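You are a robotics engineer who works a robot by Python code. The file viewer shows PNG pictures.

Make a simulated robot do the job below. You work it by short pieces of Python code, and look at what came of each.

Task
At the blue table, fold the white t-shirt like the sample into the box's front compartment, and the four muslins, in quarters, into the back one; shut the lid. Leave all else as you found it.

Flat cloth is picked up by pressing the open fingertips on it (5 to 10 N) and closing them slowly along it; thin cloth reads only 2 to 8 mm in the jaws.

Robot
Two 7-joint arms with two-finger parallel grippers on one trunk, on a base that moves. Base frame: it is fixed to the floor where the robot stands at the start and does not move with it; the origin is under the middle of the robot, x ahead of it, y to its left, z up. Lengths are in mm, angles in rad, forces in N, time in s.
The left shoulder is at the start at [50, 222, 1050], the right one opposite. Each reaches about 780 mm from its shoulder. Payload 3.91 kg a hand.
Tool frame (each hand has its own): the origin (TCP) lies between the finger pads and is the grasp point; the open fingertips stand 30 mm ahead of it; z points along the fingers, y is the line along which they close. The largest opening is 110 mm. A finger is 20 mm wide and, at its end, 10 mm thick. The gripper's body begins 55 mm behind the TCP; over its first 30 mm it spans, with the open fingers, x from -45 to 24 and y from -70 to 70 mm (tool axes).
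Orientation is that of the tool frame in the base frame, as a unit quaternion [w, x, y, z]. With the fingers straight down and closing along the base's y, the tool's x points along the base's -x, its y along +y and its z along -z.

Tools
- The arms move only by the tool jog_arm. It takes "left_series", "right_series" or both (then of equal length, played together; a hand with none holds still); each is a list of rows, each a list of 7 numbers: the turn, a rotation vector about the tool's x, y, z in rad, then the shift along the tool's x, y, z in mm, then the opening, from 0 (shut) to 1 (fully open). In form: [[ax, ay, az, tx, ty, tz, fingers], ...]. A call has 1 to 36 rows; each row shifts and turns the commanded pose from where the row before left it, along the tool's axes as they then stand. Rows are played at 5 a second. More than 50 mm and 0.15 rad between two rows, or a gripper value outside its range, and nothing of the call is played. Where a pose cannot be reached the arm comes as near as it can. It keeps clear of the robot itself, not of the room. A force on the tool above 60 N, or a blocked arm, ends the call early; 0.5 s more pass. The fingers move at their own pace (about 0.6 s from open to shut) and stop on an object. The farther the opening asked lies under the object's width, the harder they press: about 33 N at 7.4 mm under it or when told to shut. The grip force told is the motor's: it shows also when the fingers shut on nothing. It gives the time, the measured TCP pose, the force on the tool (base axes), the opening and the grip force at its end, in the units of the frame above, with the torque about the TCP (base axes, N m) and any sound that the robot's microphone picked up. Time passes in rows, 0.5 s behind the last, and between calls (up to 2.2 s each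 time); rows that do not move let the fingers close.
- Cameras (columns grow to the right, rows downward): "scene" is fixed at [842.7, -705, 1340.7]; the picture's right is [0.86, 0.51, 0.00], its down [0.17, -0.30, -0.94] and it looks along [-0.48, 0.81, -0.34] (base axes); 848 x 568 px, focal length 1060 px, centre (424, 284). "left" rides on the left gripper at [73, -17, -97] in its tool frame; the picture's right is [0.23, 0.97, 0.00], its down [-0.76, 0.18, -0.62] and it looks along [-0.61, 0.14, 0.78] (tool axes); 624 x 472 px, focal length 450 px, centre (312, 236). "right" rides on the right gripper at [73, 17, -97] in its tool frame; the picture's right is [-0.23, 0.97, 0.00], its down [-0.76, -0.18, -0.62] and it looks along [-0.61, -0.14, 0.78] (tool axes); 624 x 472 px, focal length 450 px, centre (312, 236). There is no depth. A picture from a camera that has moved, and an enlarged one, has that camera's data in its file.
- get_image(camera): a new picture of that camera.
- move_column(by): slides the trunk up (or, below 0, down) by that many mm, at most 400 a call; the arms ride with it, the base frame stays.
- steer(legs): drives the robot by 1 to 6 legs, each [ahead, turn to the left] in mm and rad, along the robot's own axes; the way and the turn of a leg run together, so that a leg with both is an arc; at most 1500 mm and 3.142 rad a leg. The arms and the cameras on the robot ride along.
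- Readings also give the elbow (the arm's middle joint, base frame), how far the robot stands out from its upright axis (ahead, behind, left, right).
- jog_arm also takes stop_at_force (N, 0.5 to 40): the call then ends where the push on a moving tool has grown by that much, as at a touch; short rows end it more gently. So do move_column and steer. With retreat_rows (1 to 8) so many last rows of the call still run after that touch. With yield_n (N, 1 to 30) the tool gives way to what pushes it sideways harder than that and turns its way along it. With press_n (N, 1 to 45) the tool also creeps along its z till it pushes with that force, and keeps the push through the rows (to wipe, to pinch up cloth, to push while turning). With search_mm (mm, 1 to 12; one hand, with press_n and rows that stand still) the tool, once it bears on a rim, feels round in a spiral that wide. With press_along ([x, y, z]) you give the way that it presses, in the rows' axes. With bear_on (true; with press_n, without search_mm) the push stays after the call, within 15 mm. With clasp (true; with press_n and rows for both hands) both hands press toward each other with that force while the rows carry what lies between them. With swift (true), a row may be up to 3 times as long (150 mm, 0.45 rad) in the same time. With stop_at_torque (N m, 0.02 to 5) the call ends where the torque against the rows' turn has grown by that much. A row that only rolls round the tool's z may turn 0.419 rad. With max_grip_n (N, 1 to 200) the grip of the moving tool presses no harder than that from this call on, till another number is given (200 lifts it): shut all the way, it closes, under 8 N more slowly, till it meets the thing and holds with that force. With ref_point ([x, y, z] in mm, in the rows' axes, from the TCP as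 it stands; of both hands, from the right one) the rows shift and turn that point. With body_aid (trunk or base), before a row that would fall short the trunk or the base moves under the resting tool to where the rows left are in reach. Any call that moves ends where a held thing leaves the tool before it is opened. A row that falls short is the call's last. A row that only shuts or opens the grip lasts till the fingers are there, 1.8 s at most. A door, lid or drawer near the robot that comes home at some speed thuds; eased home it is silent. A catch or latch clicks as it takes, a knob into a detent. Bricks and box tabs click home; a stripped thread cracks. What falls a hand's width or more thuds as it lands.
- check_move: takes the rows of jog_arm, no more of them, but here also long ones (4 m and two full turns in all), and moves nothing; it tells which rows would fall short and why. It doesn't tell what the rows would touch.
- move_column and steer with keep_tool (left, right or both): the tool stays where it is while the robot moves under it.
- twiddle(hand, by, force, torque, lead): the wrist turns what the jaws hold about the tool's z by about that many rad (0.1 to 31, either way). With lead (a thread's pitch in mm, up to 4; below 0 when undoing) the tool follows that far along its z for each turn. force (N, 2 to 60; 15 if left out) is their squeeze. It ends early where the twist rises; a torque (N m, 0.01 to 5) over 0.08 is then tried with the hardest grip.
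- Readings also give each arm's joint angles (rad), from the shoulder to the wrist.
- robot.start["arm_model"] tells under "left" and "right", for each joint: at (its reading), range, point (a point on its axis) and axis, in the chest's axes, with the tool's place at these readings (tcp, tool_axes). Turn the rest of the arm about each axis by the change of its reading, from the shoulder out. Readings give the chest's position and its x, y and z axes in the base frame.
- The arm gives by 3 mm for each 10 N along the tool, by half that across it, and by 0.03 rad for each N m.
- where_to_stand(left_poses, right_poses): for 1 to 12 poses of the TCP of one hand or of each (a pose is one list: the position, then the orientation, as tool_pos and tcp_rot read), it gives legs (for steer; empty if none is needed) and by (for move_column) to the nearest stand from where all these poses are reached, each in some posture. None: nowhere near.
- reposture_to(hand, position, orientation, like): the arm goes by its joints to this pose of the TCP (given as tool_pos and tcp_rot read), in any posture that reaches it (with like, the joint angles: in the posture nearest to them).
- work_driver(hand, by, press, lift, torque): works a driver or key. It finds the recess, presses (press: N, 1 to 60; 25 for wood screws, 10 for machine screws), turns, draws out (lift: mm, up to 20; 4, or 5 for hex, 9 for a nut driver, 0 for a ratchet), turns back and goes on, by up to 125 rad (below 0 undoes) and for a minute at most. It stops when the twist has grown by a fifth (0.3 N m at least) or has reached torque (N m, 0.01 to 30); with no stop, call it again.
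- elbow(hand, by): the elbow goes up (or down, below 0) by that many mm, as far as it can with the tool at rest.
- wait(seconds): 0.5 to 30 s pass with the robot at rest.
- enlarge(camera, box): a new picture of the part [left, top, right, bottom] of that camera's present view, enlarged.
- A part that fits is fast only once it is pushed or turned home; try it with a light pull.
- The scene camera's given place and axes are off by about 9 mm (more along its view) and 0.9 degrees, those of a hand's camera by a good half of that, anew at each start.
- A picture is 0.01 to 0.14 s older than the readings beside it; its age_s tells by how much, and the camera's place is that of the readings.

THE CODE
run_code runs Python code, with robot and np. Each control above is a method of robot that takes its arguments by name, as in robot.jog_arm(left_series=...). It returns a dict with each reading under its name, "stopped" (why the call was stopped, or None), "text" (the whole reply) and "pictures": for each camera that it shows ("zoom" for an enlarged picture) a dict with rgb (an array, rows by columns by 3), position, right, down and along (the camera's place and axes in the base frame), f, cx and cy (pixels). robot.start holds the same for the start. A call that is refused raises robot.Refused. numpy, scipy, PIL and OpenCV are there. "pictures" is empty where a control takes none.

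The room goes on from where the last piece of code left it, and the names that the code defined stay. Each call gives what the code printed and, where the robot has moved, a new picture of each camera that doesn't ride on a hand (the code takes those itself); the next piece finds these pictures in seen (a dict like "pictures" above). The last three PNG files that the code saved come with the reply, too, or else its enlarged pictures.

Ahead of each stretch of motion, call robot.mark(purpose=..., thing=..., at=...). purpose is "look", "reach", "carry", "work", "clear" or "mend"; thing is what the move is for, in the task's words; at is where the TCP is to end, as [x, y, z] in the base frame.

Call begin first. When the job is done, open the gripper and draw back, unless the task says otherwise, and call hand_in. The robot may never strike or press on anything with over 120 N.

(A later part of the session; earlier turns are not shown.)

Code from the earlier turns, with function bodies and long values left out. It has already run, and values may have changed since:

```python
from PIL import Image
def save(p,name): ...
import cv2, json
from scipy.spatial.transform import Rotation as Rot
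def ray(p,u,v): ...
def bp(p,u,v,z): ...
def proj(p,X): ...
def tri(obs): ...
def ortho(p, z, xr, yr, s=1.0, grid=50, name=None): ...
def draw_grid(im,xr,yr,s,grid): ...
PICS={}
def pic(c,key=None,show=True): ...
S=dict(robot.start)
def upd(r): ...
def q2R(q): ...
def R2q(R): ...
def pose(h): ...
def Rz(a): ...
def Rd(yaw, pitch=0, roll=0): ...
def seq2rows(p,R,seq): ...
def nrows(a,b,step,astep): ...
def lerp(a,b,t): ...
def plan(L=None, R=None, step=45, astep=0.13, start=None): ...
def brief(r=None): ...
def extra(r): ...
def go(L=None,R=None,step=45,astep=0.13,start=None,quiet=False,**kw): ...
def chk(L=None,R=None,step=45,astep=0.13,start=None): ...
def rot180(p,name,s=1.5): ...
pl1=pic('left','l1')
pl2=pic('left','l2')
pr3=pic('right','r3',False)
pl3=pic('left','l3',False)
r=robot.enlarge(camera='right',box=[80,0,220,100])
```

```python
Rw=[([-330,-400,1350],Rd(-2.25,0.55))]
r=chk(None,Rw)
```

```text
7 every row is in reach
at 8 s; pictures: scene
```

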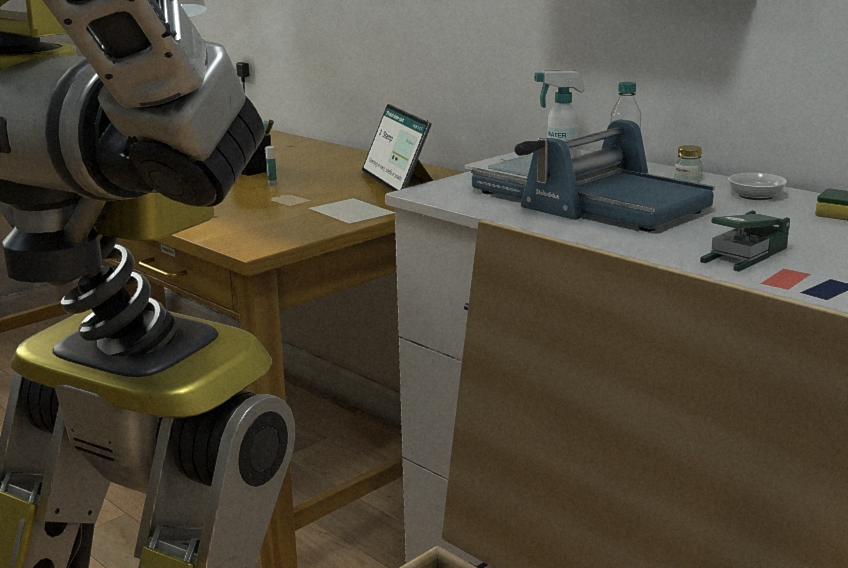

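```python
robot.mark(purpose='look',thing='muslins',at=[-330,-400,1350])
go(None,Rw)
pr4=pic('right','r4',False);rot180(pr4,'r4.png',2)
```

```text
> right joints allow a turn about the tool's z of: [1.92, -4.189]
left [  88.8 -457.5 1268.1] z [ 0.  0. -1.] y [1. 0. 0.] F [-1.2, 0.1, 1.5] open 110.0 gf 0.1 elb [254.0, -233.0, 1383.0]
right [-330.8 -400.2 1349.6] z [-0.32 -0.41 -0.85] y [ 0.78 -0.63  0.  ] F [2.0, -0.5, 1.1] open 110.0 gf 0.0 elb [-393.0, -91.0, 1391.0]
t 9.5 base [1.2, -1.4, -1.576] chest [-0.1, -0.1, 1149.8] stopped None
at 10 s; pictures: scene, r4.png
```

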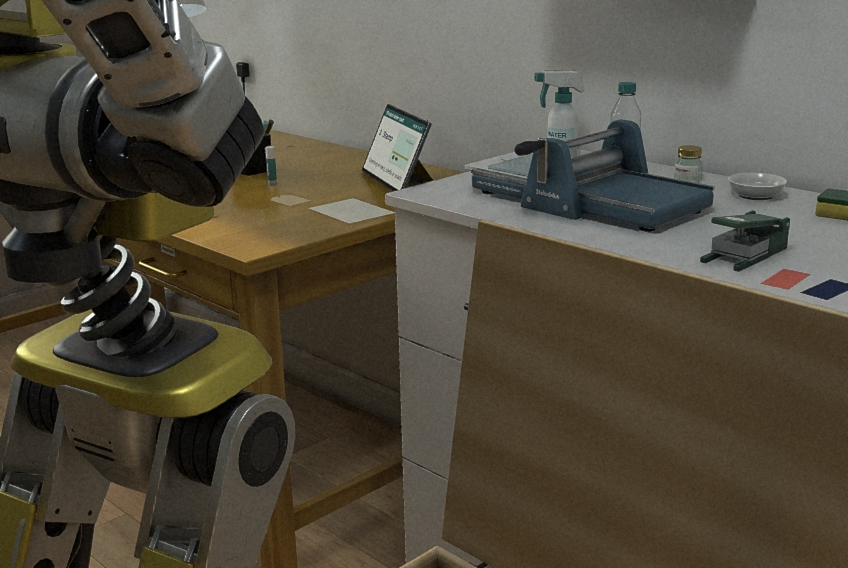

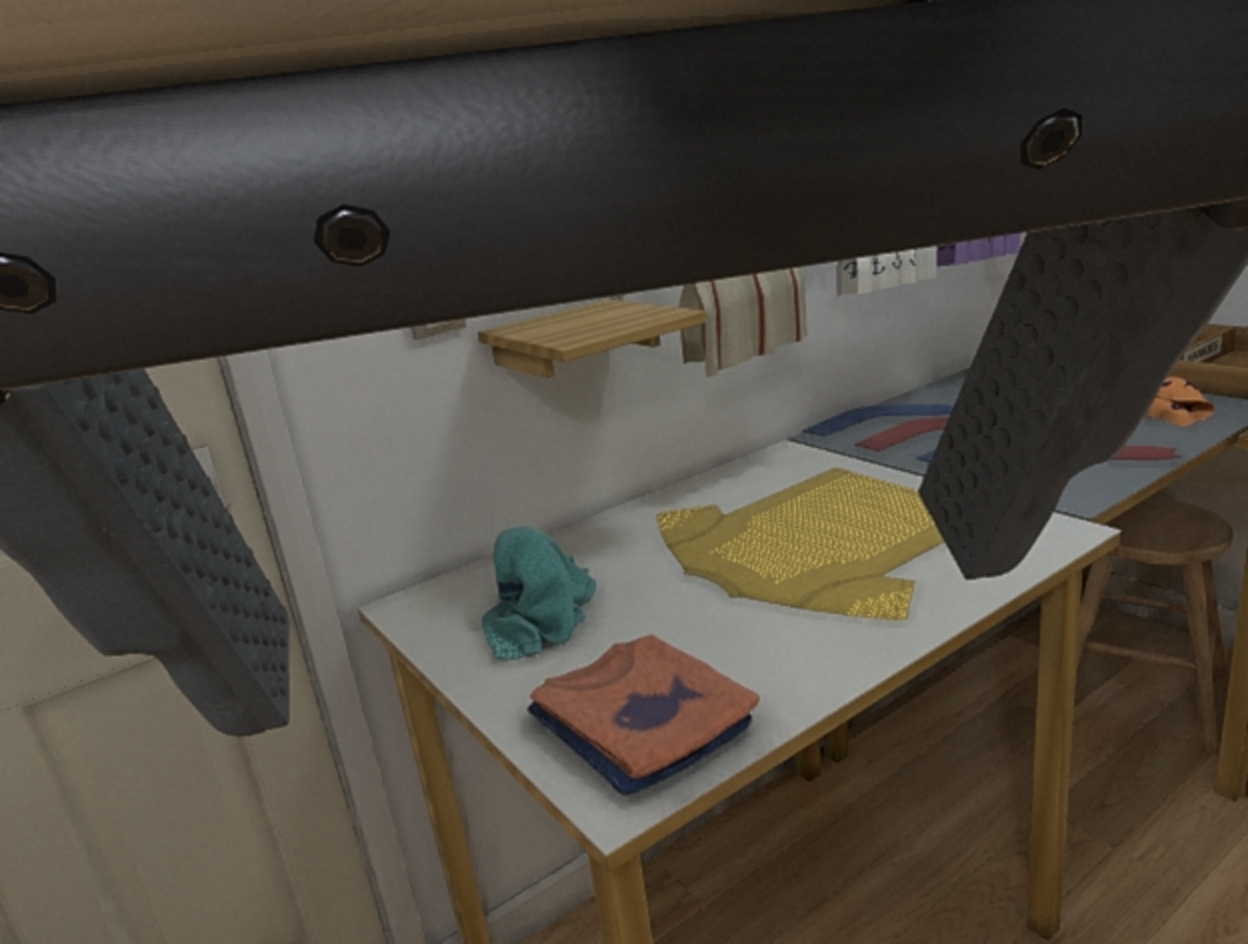

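```python
TH=-0.254;O=np.array([490.,-107.,0]);RT=Rz(TH)
def W(u,v,z): return O+RT@np.array([u,v,z],float)
def T(X): return (np.asarray(X,float)-O)@RT
robot.mark(purpose='reach',thing='blue table',at=[290,-870,1350])
r=upd(robot.steer(legs=[[455,0],[0,1.322]]));extra(r);brief()
print(T([*S['robot x, y, heading'][:2],0]),S['stands out'])
pr5=pic('right','r5',False);rot180(pr5,'r5.png',2)
pl5=pic('left','l5',False);rot180(pl5,'l5.png',2)
```

```text
left [ 465.7 -494.8 1268. ] z [ 0.  0. -1.] y [0.25 0.97 0.  ] F [0.3, 0.4, -0.3] open 110.0 gf 0.0 elb [291.0, -278.0, 1383.0]
right [ 303.9 -886.2 1350. ] z [ 0.31 -0.42 -0.85] y [0.8  0.59 0.  ] F [0.7, 0.4, 0.8] open 110.0 gf 0.0 elb [-10.0, -869.0, 1391.0]
t 15.7 base [3.3, -468.7, -0.26] chest [0.9, -465.5, 1149.8] stopped None
[-380.197 -472.392    0.   ] [500.0, 290.0, 330.0, 470.0]
at 16 s; pictures: scene, r5.png, l5.png
```

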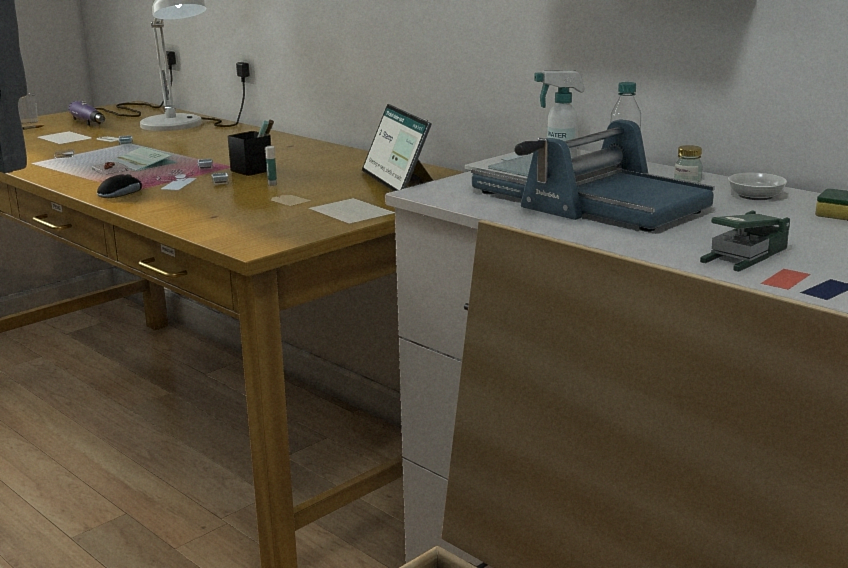

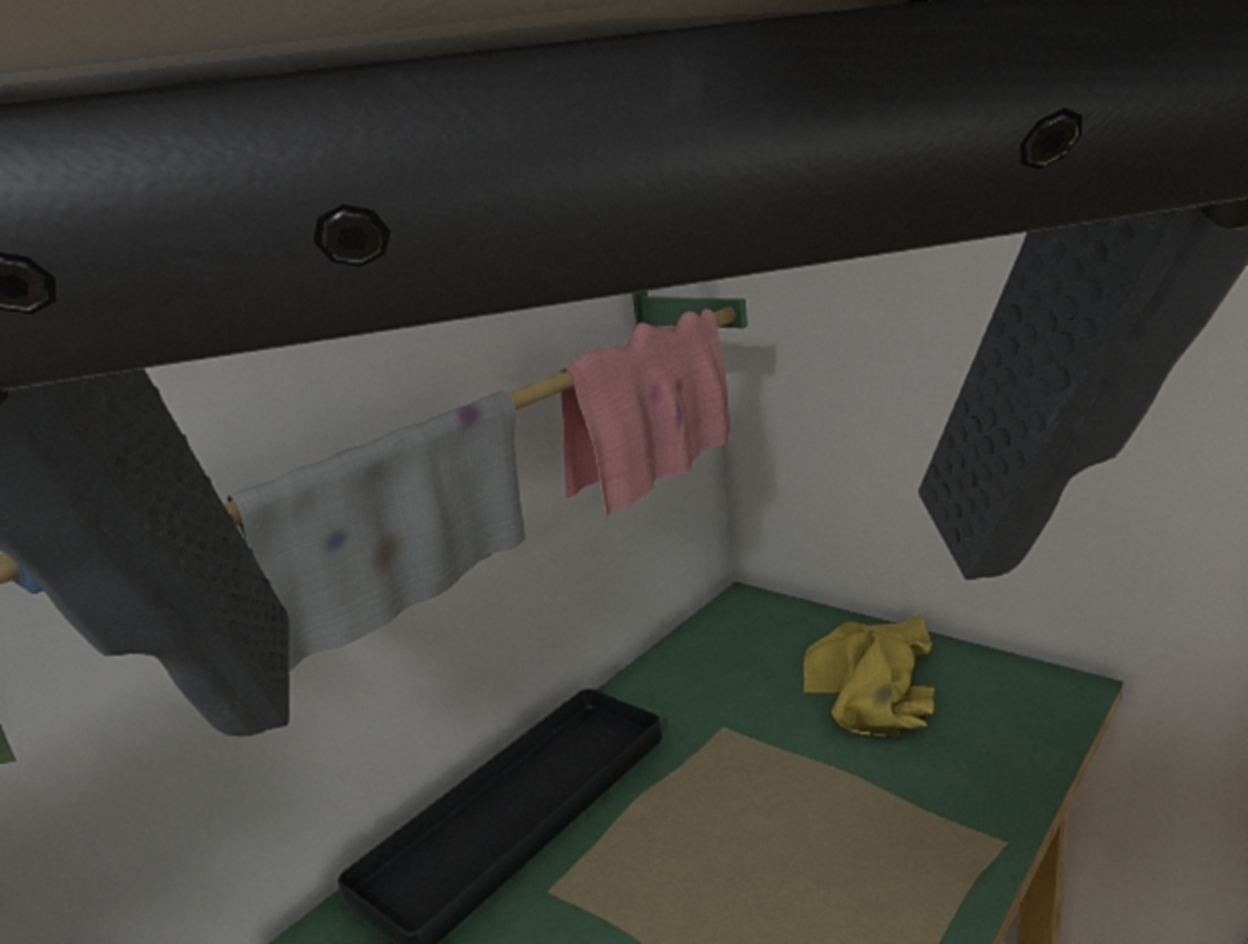

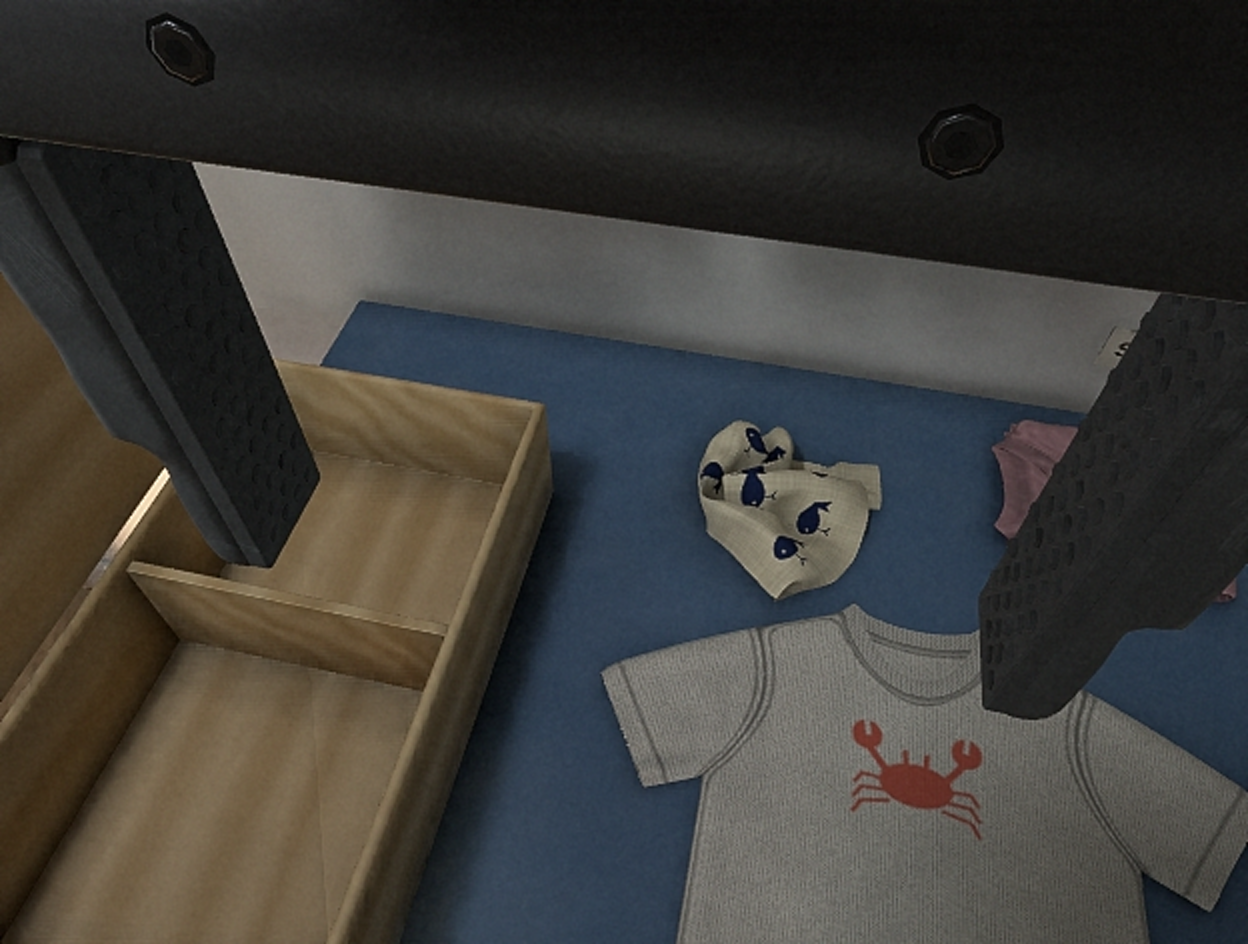

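```python
def RD(yaw=0,pitch=0,roll=0): return Rd(TH+yaw,pitch,roll)
Rw=[(W(20,-730,1330),RD(0.42,0.6))]
r=chk(None,Rw)
if 'every row' in r['text']:
    robot.mark(purpose='look',thing='muslins',at=list(Rw[-1][0]))
    go(None,Rw)
    pr6=pic('right','r6',False);rot180(pr6,'r6.png',2)
```

```text
9 every row is in reach
  > right joints allow a turn about the tool's z of: [2.967, -3.316]
left [ 465.7 -494.9 1267.9] z [ 0.  0. -1.] y [0.25 0.97 0.  ] F [-0.6, 1.4, -1.4] open 110.0 gf 0.1 elb [291.0, -278.0, 1383.0]
right [ 325.4 -819.3 1329.9] z [ 0.56  0.1  -0.82] y [-0.17  0.99  0.  ] F [1.7, 0.6, 0.5] open 110.0 gf 0.1 elb [-12.0, -926.0, 1337.0]
t 17.9 base [3.3, -468.7, -0.259] chest [0.9, -465.7, 1149.7] stopped None
at 18 s; pictures: scene, r6.png
```

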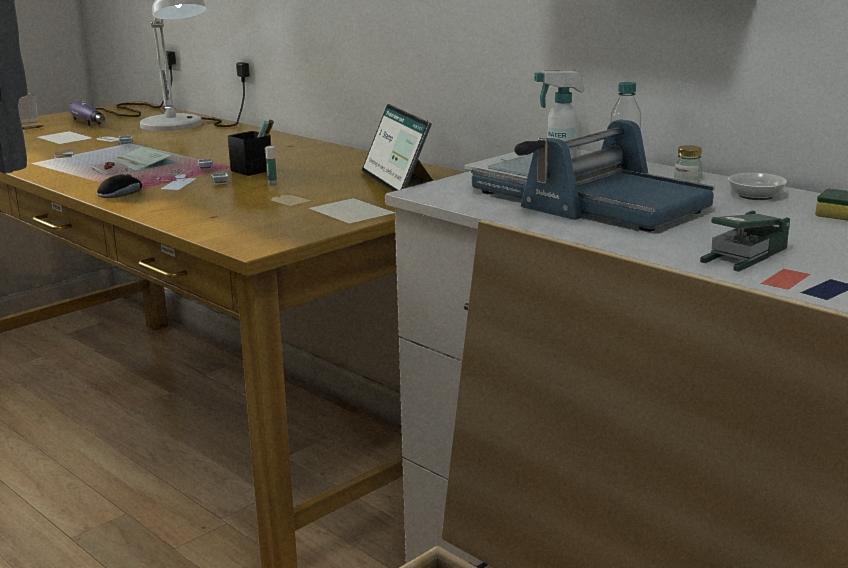

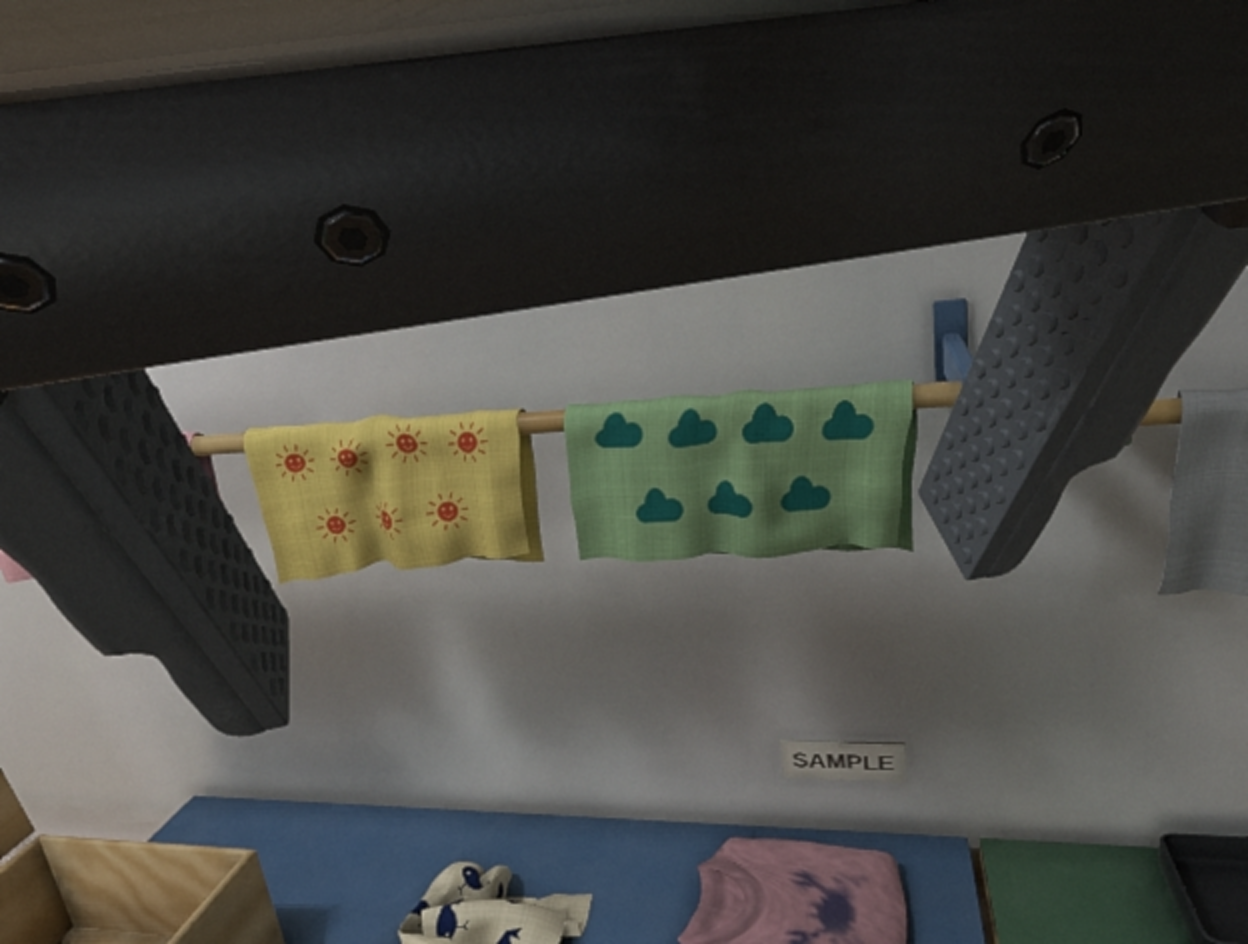

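```python
r=robot.enlarge(camera='right',box=[150,175,520,290]);PICS['r6z']=r['pictures']['zoom']
robot.mark(purpose='reach',thing='white t-shirt',at=list(W(180,-700,1330)))
t0=S['t']
r=upd(robot.steer(legs=[[85,0.4],[85,-0.394]]));extra(r);brief()
print(T([*S['robot x, y, heading'][:2],0]),S['stands out'],S['t']-t0)
pr7=pic('right','r7',False);rot180(pr7,'r7.png',2)
pl7=pic('left','l7',False);rot180(pl7,'l7.png',2)
```

```text
left [ 635.8 -497.9 1268.3] z [ 0.  0. -1.] y [0.24 0.97 0.  ] F [0.6, -0.5, -1.6] open 110.0 gf 0.0 elb [459.0, -283.0, 1383.0]
right [ 499.4 -823.6 1329.6] z [ 0.56  0.1  -0.82] y [-0.18  0.98  0.  ] F [0.9, -1.6, 0.9] open 110.0 gf 0.0 elb [163.0, -934.0, 1337.0]
t 21.0 base [173.5, -478.1, -0.244] chest [170.6, -474.3, 1149.7] stopped None
[-213.096 -438.723    0.   ] [500.0, 290.0, 330.0, 520.0] 3.1000000000000014
at 21 s; pictures: scene, r7.png, l7.png
```

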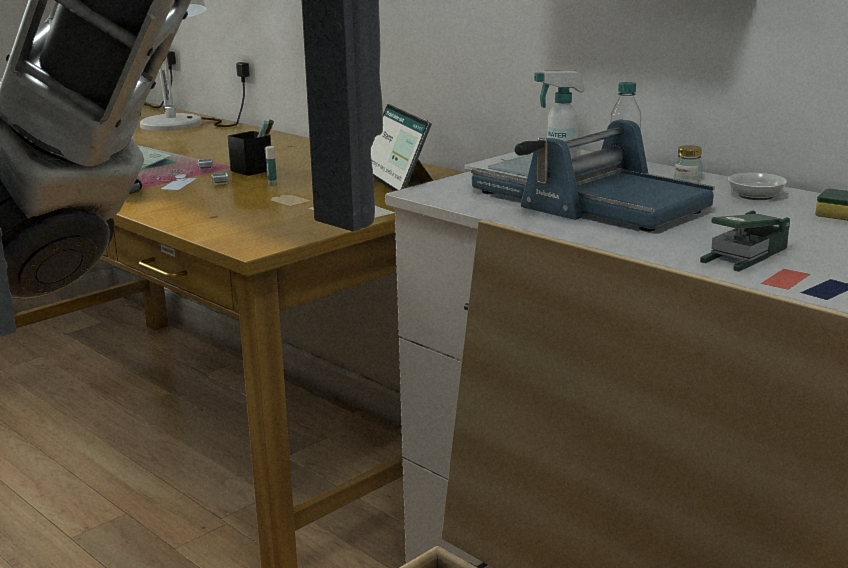

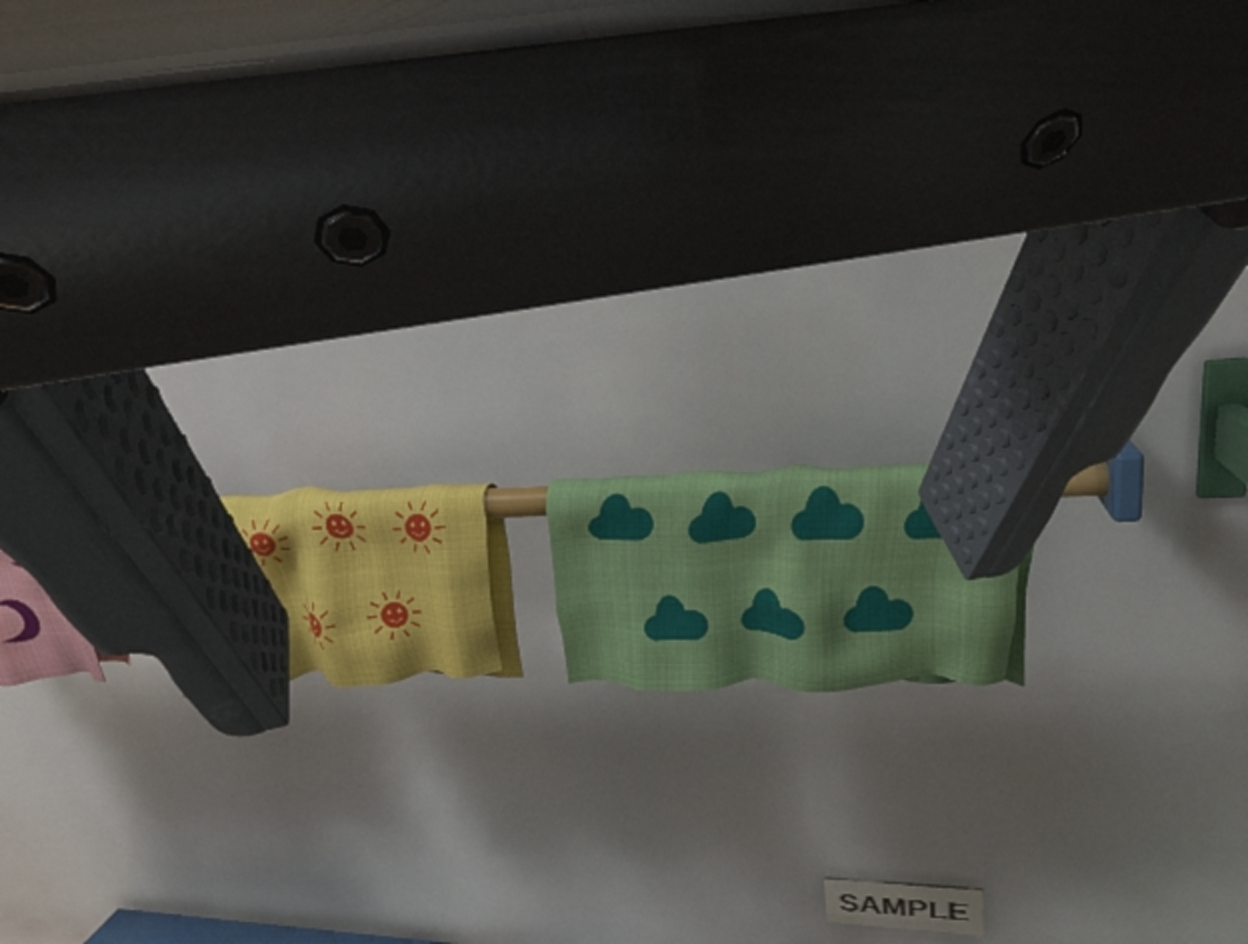

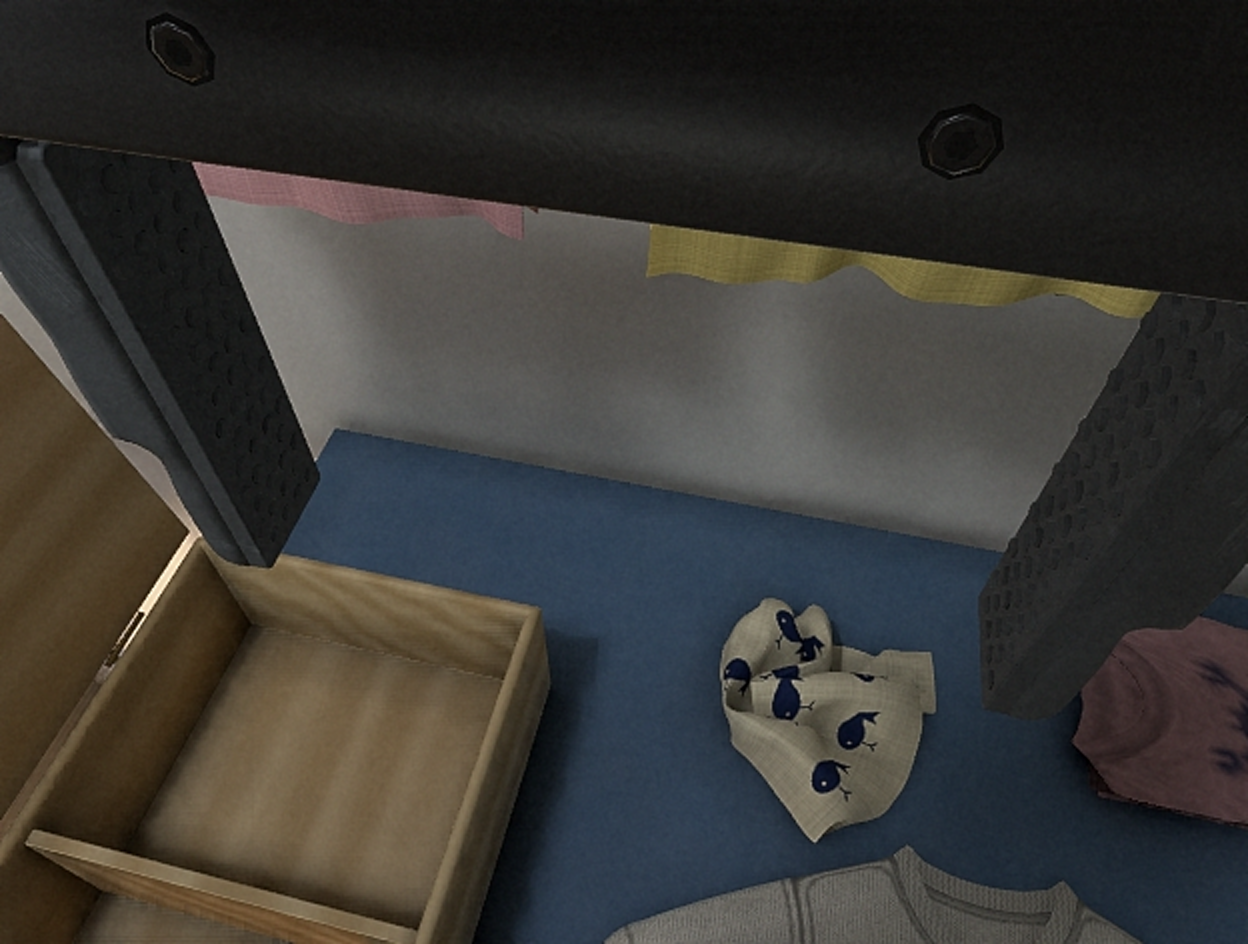

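```python
def q(p,X,Y,s=2):
    H,Wd=np.asarray(p['rgb']).shape[:2]
    return (p,Wd-X/s,H-Y/s)
def tT(name,obs):
    X,e=tri(obs);print(name,T(X).round(0),[tuple(x) for x in e]);return T(X)
tT('green BL',[q(pr6,581,559),q(pr7,569,683)])
tT('green TL',[q(pr6,565,408),q(pr7,548,484)])
tT('green BR front',[q(pr6,895,548),q(pr7,1005,682)])
tT('green BR back',[q(pr6,913,551),q(pr7,1025,686)])
tT('yellow TR',[q(pr6,520,410),q(pr7,488,485)])
tT('yellow BR front',[q(pr6,528,555),q(pr7,501,671)])
tT('yellow BR back',[q(pr6,544,562),q(pr7,523,678)])
tT('yellow BL',[q(pr6,280,582),q(pl7,647,277)])
tT('pink BR',[q(pr7,105,682),q(pl7,523,238)])
tT('table far left',[q(pr6,195,797),q(pr7,120,910),q(pl7,336,429),q(pl5,360,301)])
tT('box far right top',[q(pr6,255,850),q(pl7,541,607),q(pl5,545,403),(pl1,277,321)])
tT('box far left top',[q(pr6,38,835),q(pl7,197,538),(pl1,417,307)])
tT('divider left top',[q(pl7,30,838),q(pl5,130,567),(pl1,411,206)])
tT('divider right top',[q(pl7,417,937),q(pl5,445,631),(pl1,252,226)])
tT('collar L',[q(pl7,906,846),q(pl5,853,604),(pl2,381,292)])
tT('muslin tip',[q(pl7,815,842),q(pl5,778,601),(pl1,163,265)])
print(T([444.4,-352.4,870]),T([501,-126,877]),T([513.9,-75.6,1125]))
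```

```text
green BL [ 482. -559. 1117.] [(np.float64(0.1), np.float64(0.1)), (np.float64(-0.2), np.float64(-0.1))]
green TL [ 498. -560. 1226.] [(np.float64(-0.1), np.float64(0.0)), (np.float64(0.1), np.float64(-0.0))]
green BR front [ 488. -780. 1116.] [(np.float64(-0.6), np.float64(0.5)), (np.float64(0.9), np.float64(-0.6))]
green BR back [ 497. -791. 1109.] [(np.float64(-0.0), np.float64(0.1)), (np.float64(0.1), np.float64(-0.1))]
yellow TR [ 499. -525. 1227.] [(np.float64(-0.1), np.float64(0.0)), (np.float64(0.0), np.float64(-0.0))]
yellow BR front [ 498. -512. 1114.] [(np.float64(-0.1), np.float64(0.0)), (np.float64(0.1), np.float64(-0.0))]
yellow BR back [ 508. -520. 1104.] [(np.float64(-0.1), np.float64(0.0)), (np.float64(0.2), np.float64(-0.0))]
yellow BL [ 489. -294. 1098.] [(np.float64(1.0), np.float64(-1.5)), (np.float64(-1.7), np.float64(2.6))]
pink BR [ 492. -233. 1106.] [(np.float64(0.3), np.float64(-0.9)), (np.float64(-0.3), np.float64(1.2))]
table far left [635.  21. 754.] [(np.float64(2.0), np.float64(-2.9)), (np.float64(1.6), np.float64(-1.6)), (np.float64(-1.4), np.float64(3.7)), (np.float64(-1.7), np.float64(1.1))]
box far right top [ 433. -241.  874.] [(np.float64(1.9), np.float64(-2.3)), (np.float64(0.2), np.float64(2.9)), (np.float64(-1.3), np.float64(0.7)), (np.float64(-0.6), np.float64(-0.5))]
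box far left top [427. -14. 881.] [(np.float64(3.3), np.float64(-1.7)), (np.float64(-3.6), np.float64(2.8)), (np.float64(-0.2), np.float64(-0.2))]
divider left top [234. -20. 876.] [(np.float64(1.0), np.float64(1.3)), (np.float64(-0.2), np.float64(0.6)), (np.float64(-1.0), np.float64(-1.3))]
divider right top [ 236. -235.  875.] [(np.float64(2.5), np.float64(0.3)), (np.float64(-1.9), np.float64(0.4)), (np.float64(-0.3), np.float64(-0.5))]
collar L [ 368. -487.  786.] [(np.float64(2.1), np.float64(0.5)), (np.float64(0.3), np.float64(1.2)), (np.float64(-1.9), np.float64(0.1))]
muslin tip [ 358. -433.  785.] [(np.float64(1.1), np.float64(1.0)), (np.float64(-0.1), np.float64(1.0)), (np.float64(-1.1), np.float64(-1.1))]
[  17.527 -248.985  870.   ] [ 15.421 -15.626 877.   ] [  15.243   36.398 1125.   ]
at 21 s; pictures: none, as the robot has not moved
```

```python
np.set_printoptions(precision=2,suppress=True,linewidth=160,legacy='1.25')
Lw=[(W(50,-450,1080),RD(-0.45,0.0))];Rw=[(W(270,-715,1010),RD(0.25,0.2))]
r=chk(Lw,Rw)
if 'every row' in r['text']:
    robot.mark(purpose='reach',thing='white t-shirt',at=list(Rw[-1][0]))
    go(Lw,Rw)
    pr8=pic('right','r8',False);rot180(pr8,'r8.png',2)
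    pl8=pic('left','l8',False);rot180(pl8,'l8.png',2)
    print(S['left_joint angles'],S['right_joint angles'])
```

```text
8 every row is in reach
  > left joints allow a turn about the tool's z of: [1.222, -5.585]
  > right joints allow a turn about the tool's z of: [2.793, -3.491]
left [ 425.  -554.6 1080.1] z [-0. -0. -1.] y [ 0.65  0.76 -0.  ] F [0.4, -1.1, 1.0] open 110.0 gf 0.0 elb [437.0, -296.0, 1398.0]
right [ 571.6 -867.5 1009.4] z [ 0.2   0.   -0.98] y [0. 1. 0.] F [0.1, 0.2, 1.7] open 110.0 gf 0.1 elb [271.0, -947.0, 1283.0]
t 23.1 base [173.8, -478.1, -0.244] chest [170.8, -474.0, 1150.2] stopped None
[2.583, 0.112, -2.0, 2.028, -0.642, 1.054, -2.182] [-0.808, 2.307, 0.661, 1.745, 1.944, -1.049, 0.394]
at 23 s; pictures: scene, r8.png, l8.png
```

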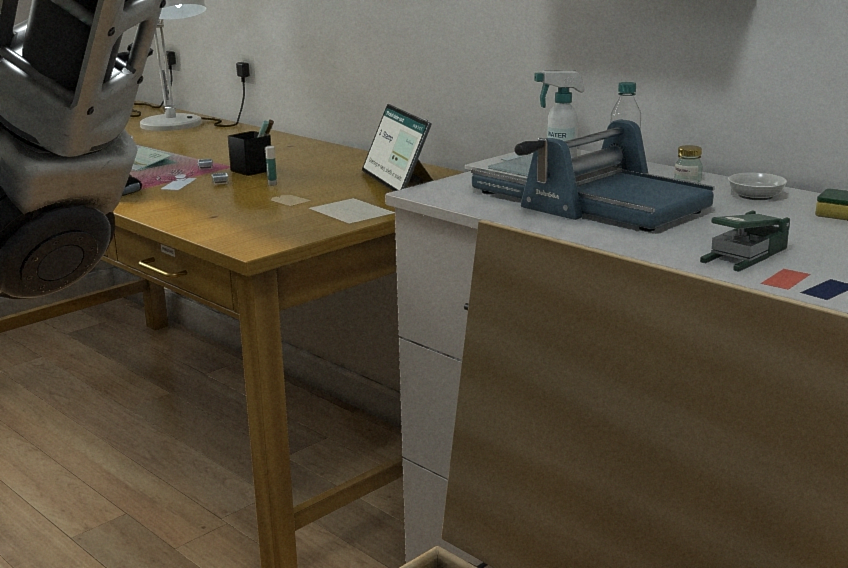

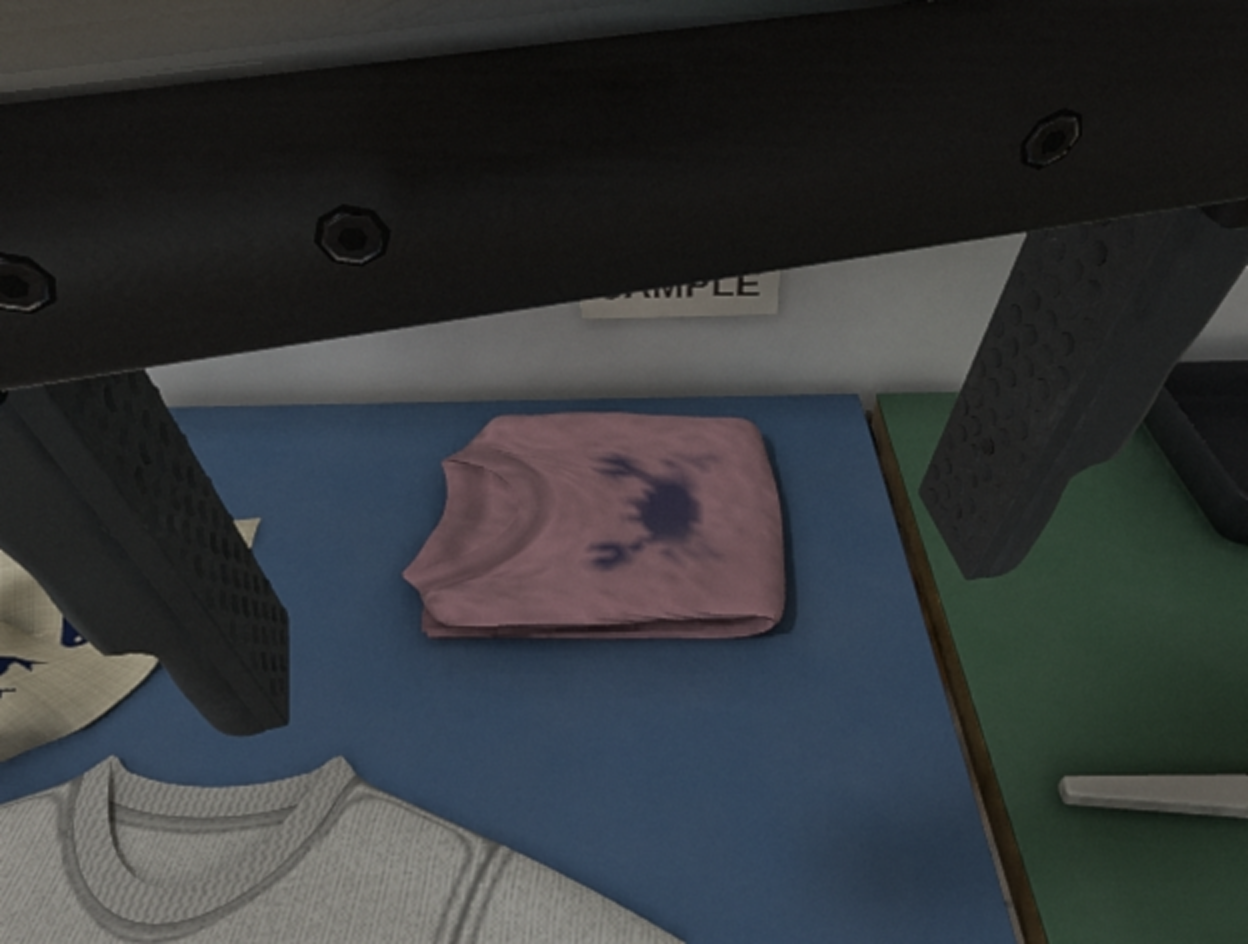

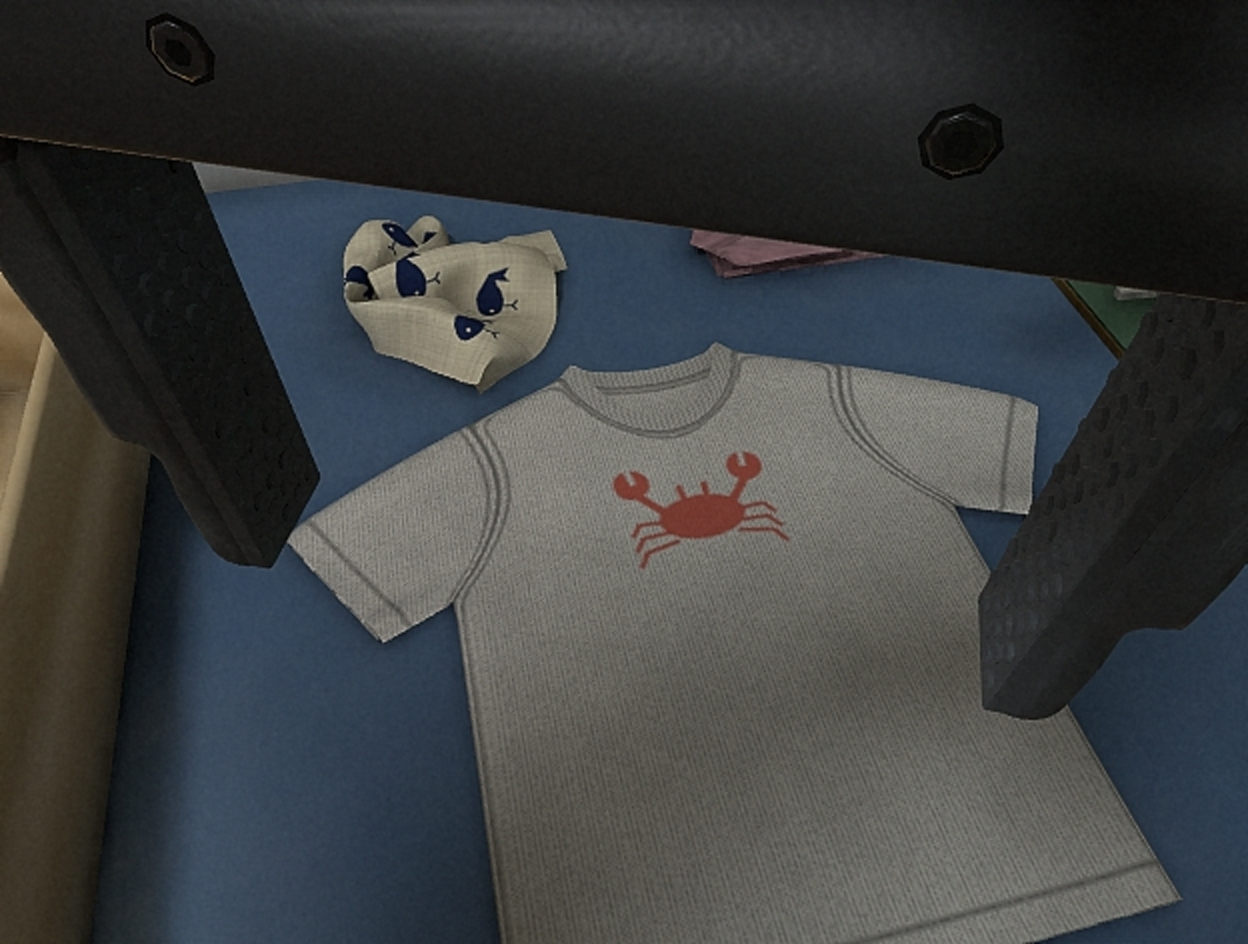

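```python
r=robot.enlarge(camera='right',box=[215,135,435,285]);PICS['r8z']=r['pictures']['zoom'];rot180(PICS['r8z'],'z1.png',1.8)
# hand-picked correspondences
def qq(k,X,Y,s=2): return (k,624-X/s,472-Y/s)
PTS={
'hemL':[('r0',110.5,88.5),('r1',390,150),('l1',90,61),('l2',309,114),('r2',575,118),qq('l3',113,610,1.5)],
'hemR':[('r1',260,226),('l2',168,207),('r2',458,237),qq('l3',302,382,1.5),qq('l8',1182,899)],
'slvL':[('r0',202,250),('r1',497,232),('l1',213,218),('l2',446,214),qq('l5',601,671),qq('l8',288,540)],
'slvL2':[('r0',165,213),('r1',457,217),('l1',170,182),('l2',399,197),qq('l5',645,787),qq('l8',385,643)],
'slvR2':[('r1',303,292),('l2',230,286),qq('l5',1208,912),qq('l8',1031,514)],
'colL':[qq('l7',906,846),qq('l5',853,604),('l2',381,292),qq('l8',571,364),qq('r8',113,755)],
'colR':[qq('l7',1063,881),('l2',333,311),qq('l8',719,342),qq('r8',341,755)],
'tabFL':[qq('r6',195,797),qq('r7',120,910),qq('l7',336,429),qq('l5',360,301),('l1',420,329)],
'tabFR':[qq('r6',966,838),qq('r8',858,394)],
'tabNR':[('r1',192,254),('l2',97,240),('r2',399,276),qq('l3',395,298,1.5)],
'boxFR':[qq('r6',255,850),qq('l7',541,607),qq('l5',545,403),('l1',277,321)],
'boxFL':[qq('r6',38,835),qq('l7',197,538),('l1',417,307)],
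'boxNR':[('r0',224.5,124.5),('l1',192,64),('l2',428,70)],
'boxNL':[('r0',434,131),('l1',414,26)],
'divL':[qq('l7',30,838),qq('l5',130,567),('l1',411,206),('r0',398,275)],
'divR':[qq('l7',417,937),qq('l5',445,631),('l1',252,226),('r0',246,273)],
'mtip':[qq('l7',815,842),qq('l5',778,601),('l1',163,265),qq('l8',480,393)],
'mfar':[qq('l7',933,652),qq('l5',880,465),qq('l8',552,230),qq('r8',260,519),qq('r6',591,894)],
'yBL':[qq('r6',280,582),qq('l7',647,277)],
'pBR':[qq('r7',105,682),qq('l7',523,238)],
'gBL':[qq('r6',581,559),qq('r7',569,683)],
}
from scipy.optimize import least_squares
def corr(p,h,x):
    Rc=np.stack([p['right'],p['down'],p['along']],1).astype(float)
    u_,_,vt=np.linalg.svd(Rc);Rc=u_@vt
    R2=Rc@Rot.from_rotvec(x[:3]).as_matrix()
    o=dict(p);o.update(position=np.array(p['position'])+Rc@x[3:6],right=R2[:,0],down=R2[:,1],along=R2[:,2]);return o
names=list(PTS);FLAT=['hemL','hemR','slvL','slvL2','slvR2','colL','colR'];TAB=['tabFL','tabFR','tabNR']
X0=np.array([tri([(PICS[k],u,v) for k,u,v in PTS[n]])[0] for n in names])
def res(x,verbose=False):
    c={'l':x[:6],'r':x[6:12]};zt=x[12];X=x[13:].reshape(-1,3)
    P={k:corr(PICS[k],k[0],c[k[0]]) for k in set(k for n in names for k,_,_ in PTS[n])}
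    out=[x[:3]/.008,x[3:6]/4,x[6:9]/.008,x[9:12]/4]
    for n,Xi in zip(names,X):
        e=np.array([proj(P[k],Xi)-[u,v] for k,u,v in PTS[n]]);out.append(e.ravel()/.6)
        if n in FLAT: out.append([(Xi[2]-zt-2)/1.5])
        if n in TAB: out.append([(Xi[2]-zt)/1])
        if verbose: print(n,T(Xi).round(1),np.abs(e).max().round(1))
    return np.concatenate(out)
sol=least_squares(res,np.r_[np.zeros(12),765,X0.ravel()],loss='soft_l1',x_scale=np.r_[[.01]*3,[4]*3,[.01]*3,[4]*3,4,[4]*X0.size])
res(sol.x,True);print(sol.x[:3]*57.3,sol.x[3:6],sol.x[6:9]*57.3,sol.x[9:12],sol.x[12])
CAL={'l':sol.x[:6],'r':sol.x[6:12]}
```

```text
hemL [  15.5 -404.1  781.7] 1.4
hemR [  14.  -673.9  783. ] 0.5
slvL [ 277.1 -323.2  782.3] 0.8
slvL2 [ 203.8 -369.   782.4] 1.1
slvR2 [ 202.1 -711.9  781.9] 1.5
colL [ 370.5 -493.5  781.8] 1.3
colR [ 369.9 -587.5  782.4] 4.9
tabFL [614.   -2.4 778.1] 1.2
tabFR [ 609.2 -831.1  779.9] 0.3
tabNR [  -7.5 -825.7  779.3] 6.4
boxFR [ 427.8 -246.8  881.2] 0.7
boxFL [422.9 -22.  887.5] 0.5
boxNR [  13.  -246.1  880.8] 0.2
boxNL [ 13.2 -16.7 884.9] 1.1
divL [238.8 -24.1 874.2] 0.4
divR [ 238.7 -238.6  875. ] 2.2
mtip [ 356.8 -437.   787.8] 1.3
mfar [ 508.8 -507.3  782.1] 0.7
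yBL [ 479.4 -297.5 1103.7] 1.0
pBR [ 480.  -240.2 1113.9] 0.4
gBL [ 477.  -557.4 1119.4] 0.0
[-0.34 -0.7   0.35] [ 2.5  -2.65  1.41] [-0.05  0.02 -0.13] [ 3.07  0.18 -4.73] 779.7796083074794
at 23 s; pictures: z1.png
```

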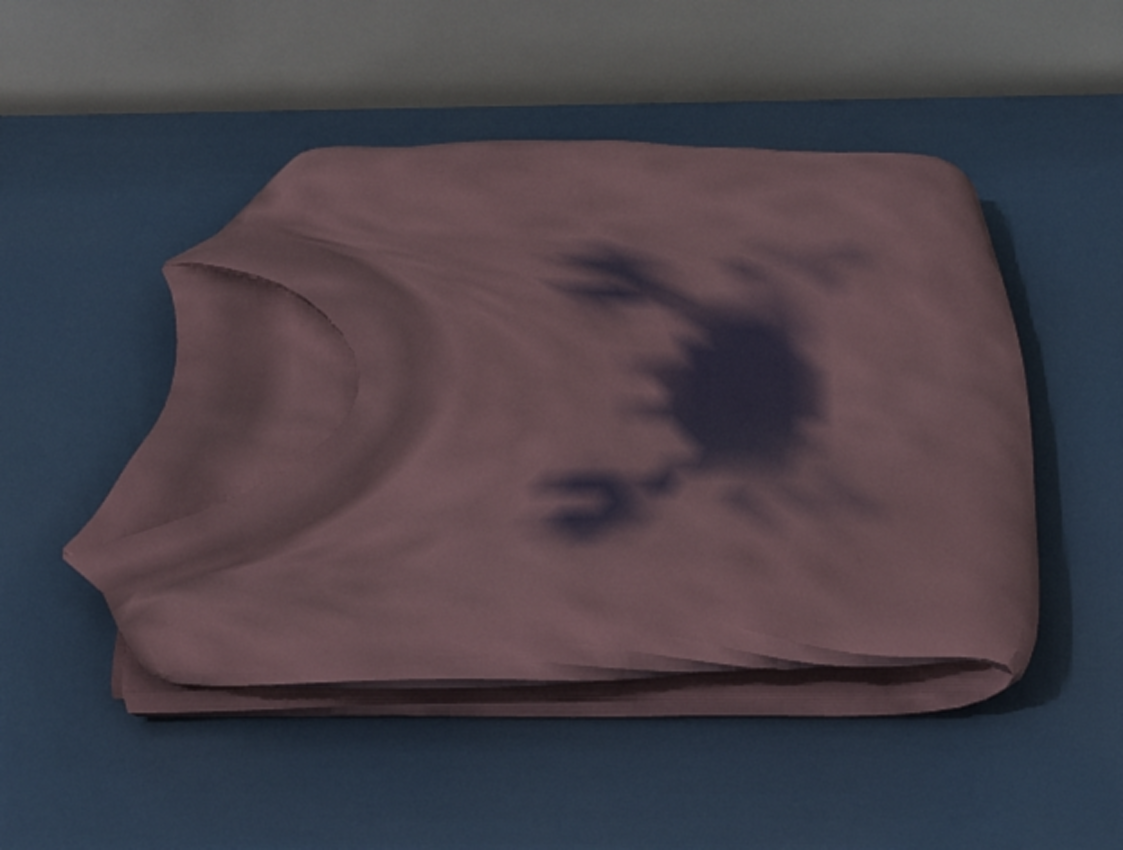

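```python
ZT=780
RAW=dict(PICS)
def cal(k): return corr(RAW[k],k[0],CAL[k[0]])
for k in RAW:
    if k[0] in 'lr': PICS[k]=cal(k)
def pic(c,key,box=None):
    if box is None: p=robot.get_image(camera=c)['pictures'][c]
    else: p=robot.enlarge(camera=c,box=[int(b) for b in box])['pictures']['zoom']
    RAW[key]=p;PICS[key]=cal(key);return PICS[key]
def top(p,z,ur,vr,s=2.0,grid=20,name=None,gain=1.0,lab=None):
    H=int((ur[1]-ur[0])*s);Wd=int((vr[1]-vr[0])*s)
    us=ur[1]-(np.arange(H)+.5)/s; vs=vr[1]-(np.arange(Wd)+.5)/s
    U,V=np.meshgrid(us,vs,indexing='ij')
    P=np.stack([U,V,np.full_like(U,z)],-1)@RT.T+O
    uv=(proj(p,P)-.5).astype(np.float32)
    uv[((P-np.array(p['position']))@np.array(p['along']))<=0]=-10
    im=cv2.remap(np.asarray(p['rgb']).astype(np.uint8),uv[...,0],uv[...,1],cv2.INTER_CUBIC)
    im=np.clip(im*gain,0,255).astype(np.uint8)
    if grid: im=draw_grid(im,ur,vr,s,grid)
    if name: Image.fromarray(im).save(name)
    return im
def bT(p,X,Y,z,s=2): return T(bp(*q(p,X,Y,s),z))
top(PICS['r8z'],805,(380,640),(-830,-560),3.5,name='o1.png',gain=1.5)
top(PICS['l8'],782,(-20,600),(-860,-240),1.8,name='o2.png',gain=1.3)
z=PICS['r8z']
for n,X,Y,zz in [('bottom near-left',128,713,781),('bottom near right',930,714,781),('top near-left',175,686,797),('collar',63,553,797),('collar2',163,267,797),('far-left',305,150,797),('far right',945,157,803),('right',1038,550,795)]:
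    print(n,bT(z,X,Y,zz,1.8))
print(tri([q(PICS['r8'],403,575),q(PICS['l7'],1073,741),q(PICS['r6'],678,939)]))
```

```text
bottom near-left [ 430.11 -610.5   781.  ]
bottom near right [ 428.27 -750.13  781.  ]
top near-left [ 422.7  -622.92  797.  ]
collar [ 453.5  -597.25  797.  ]
collar2 [ 533.12 -600.92  797.  ]
far-left [ 572.1  -625.07  797.  ]
far right [ 556.94 -761.96  803.  ]
right [ 453.14 -770.29  795.  ]
(array([ 783.59, -798.45,  792.38]), [array([-0. ,  0.5]), array([ 0. , -0.1]), array([-0. , -0.2])])
at 23 s; pictures: o1.png, o2.png
```

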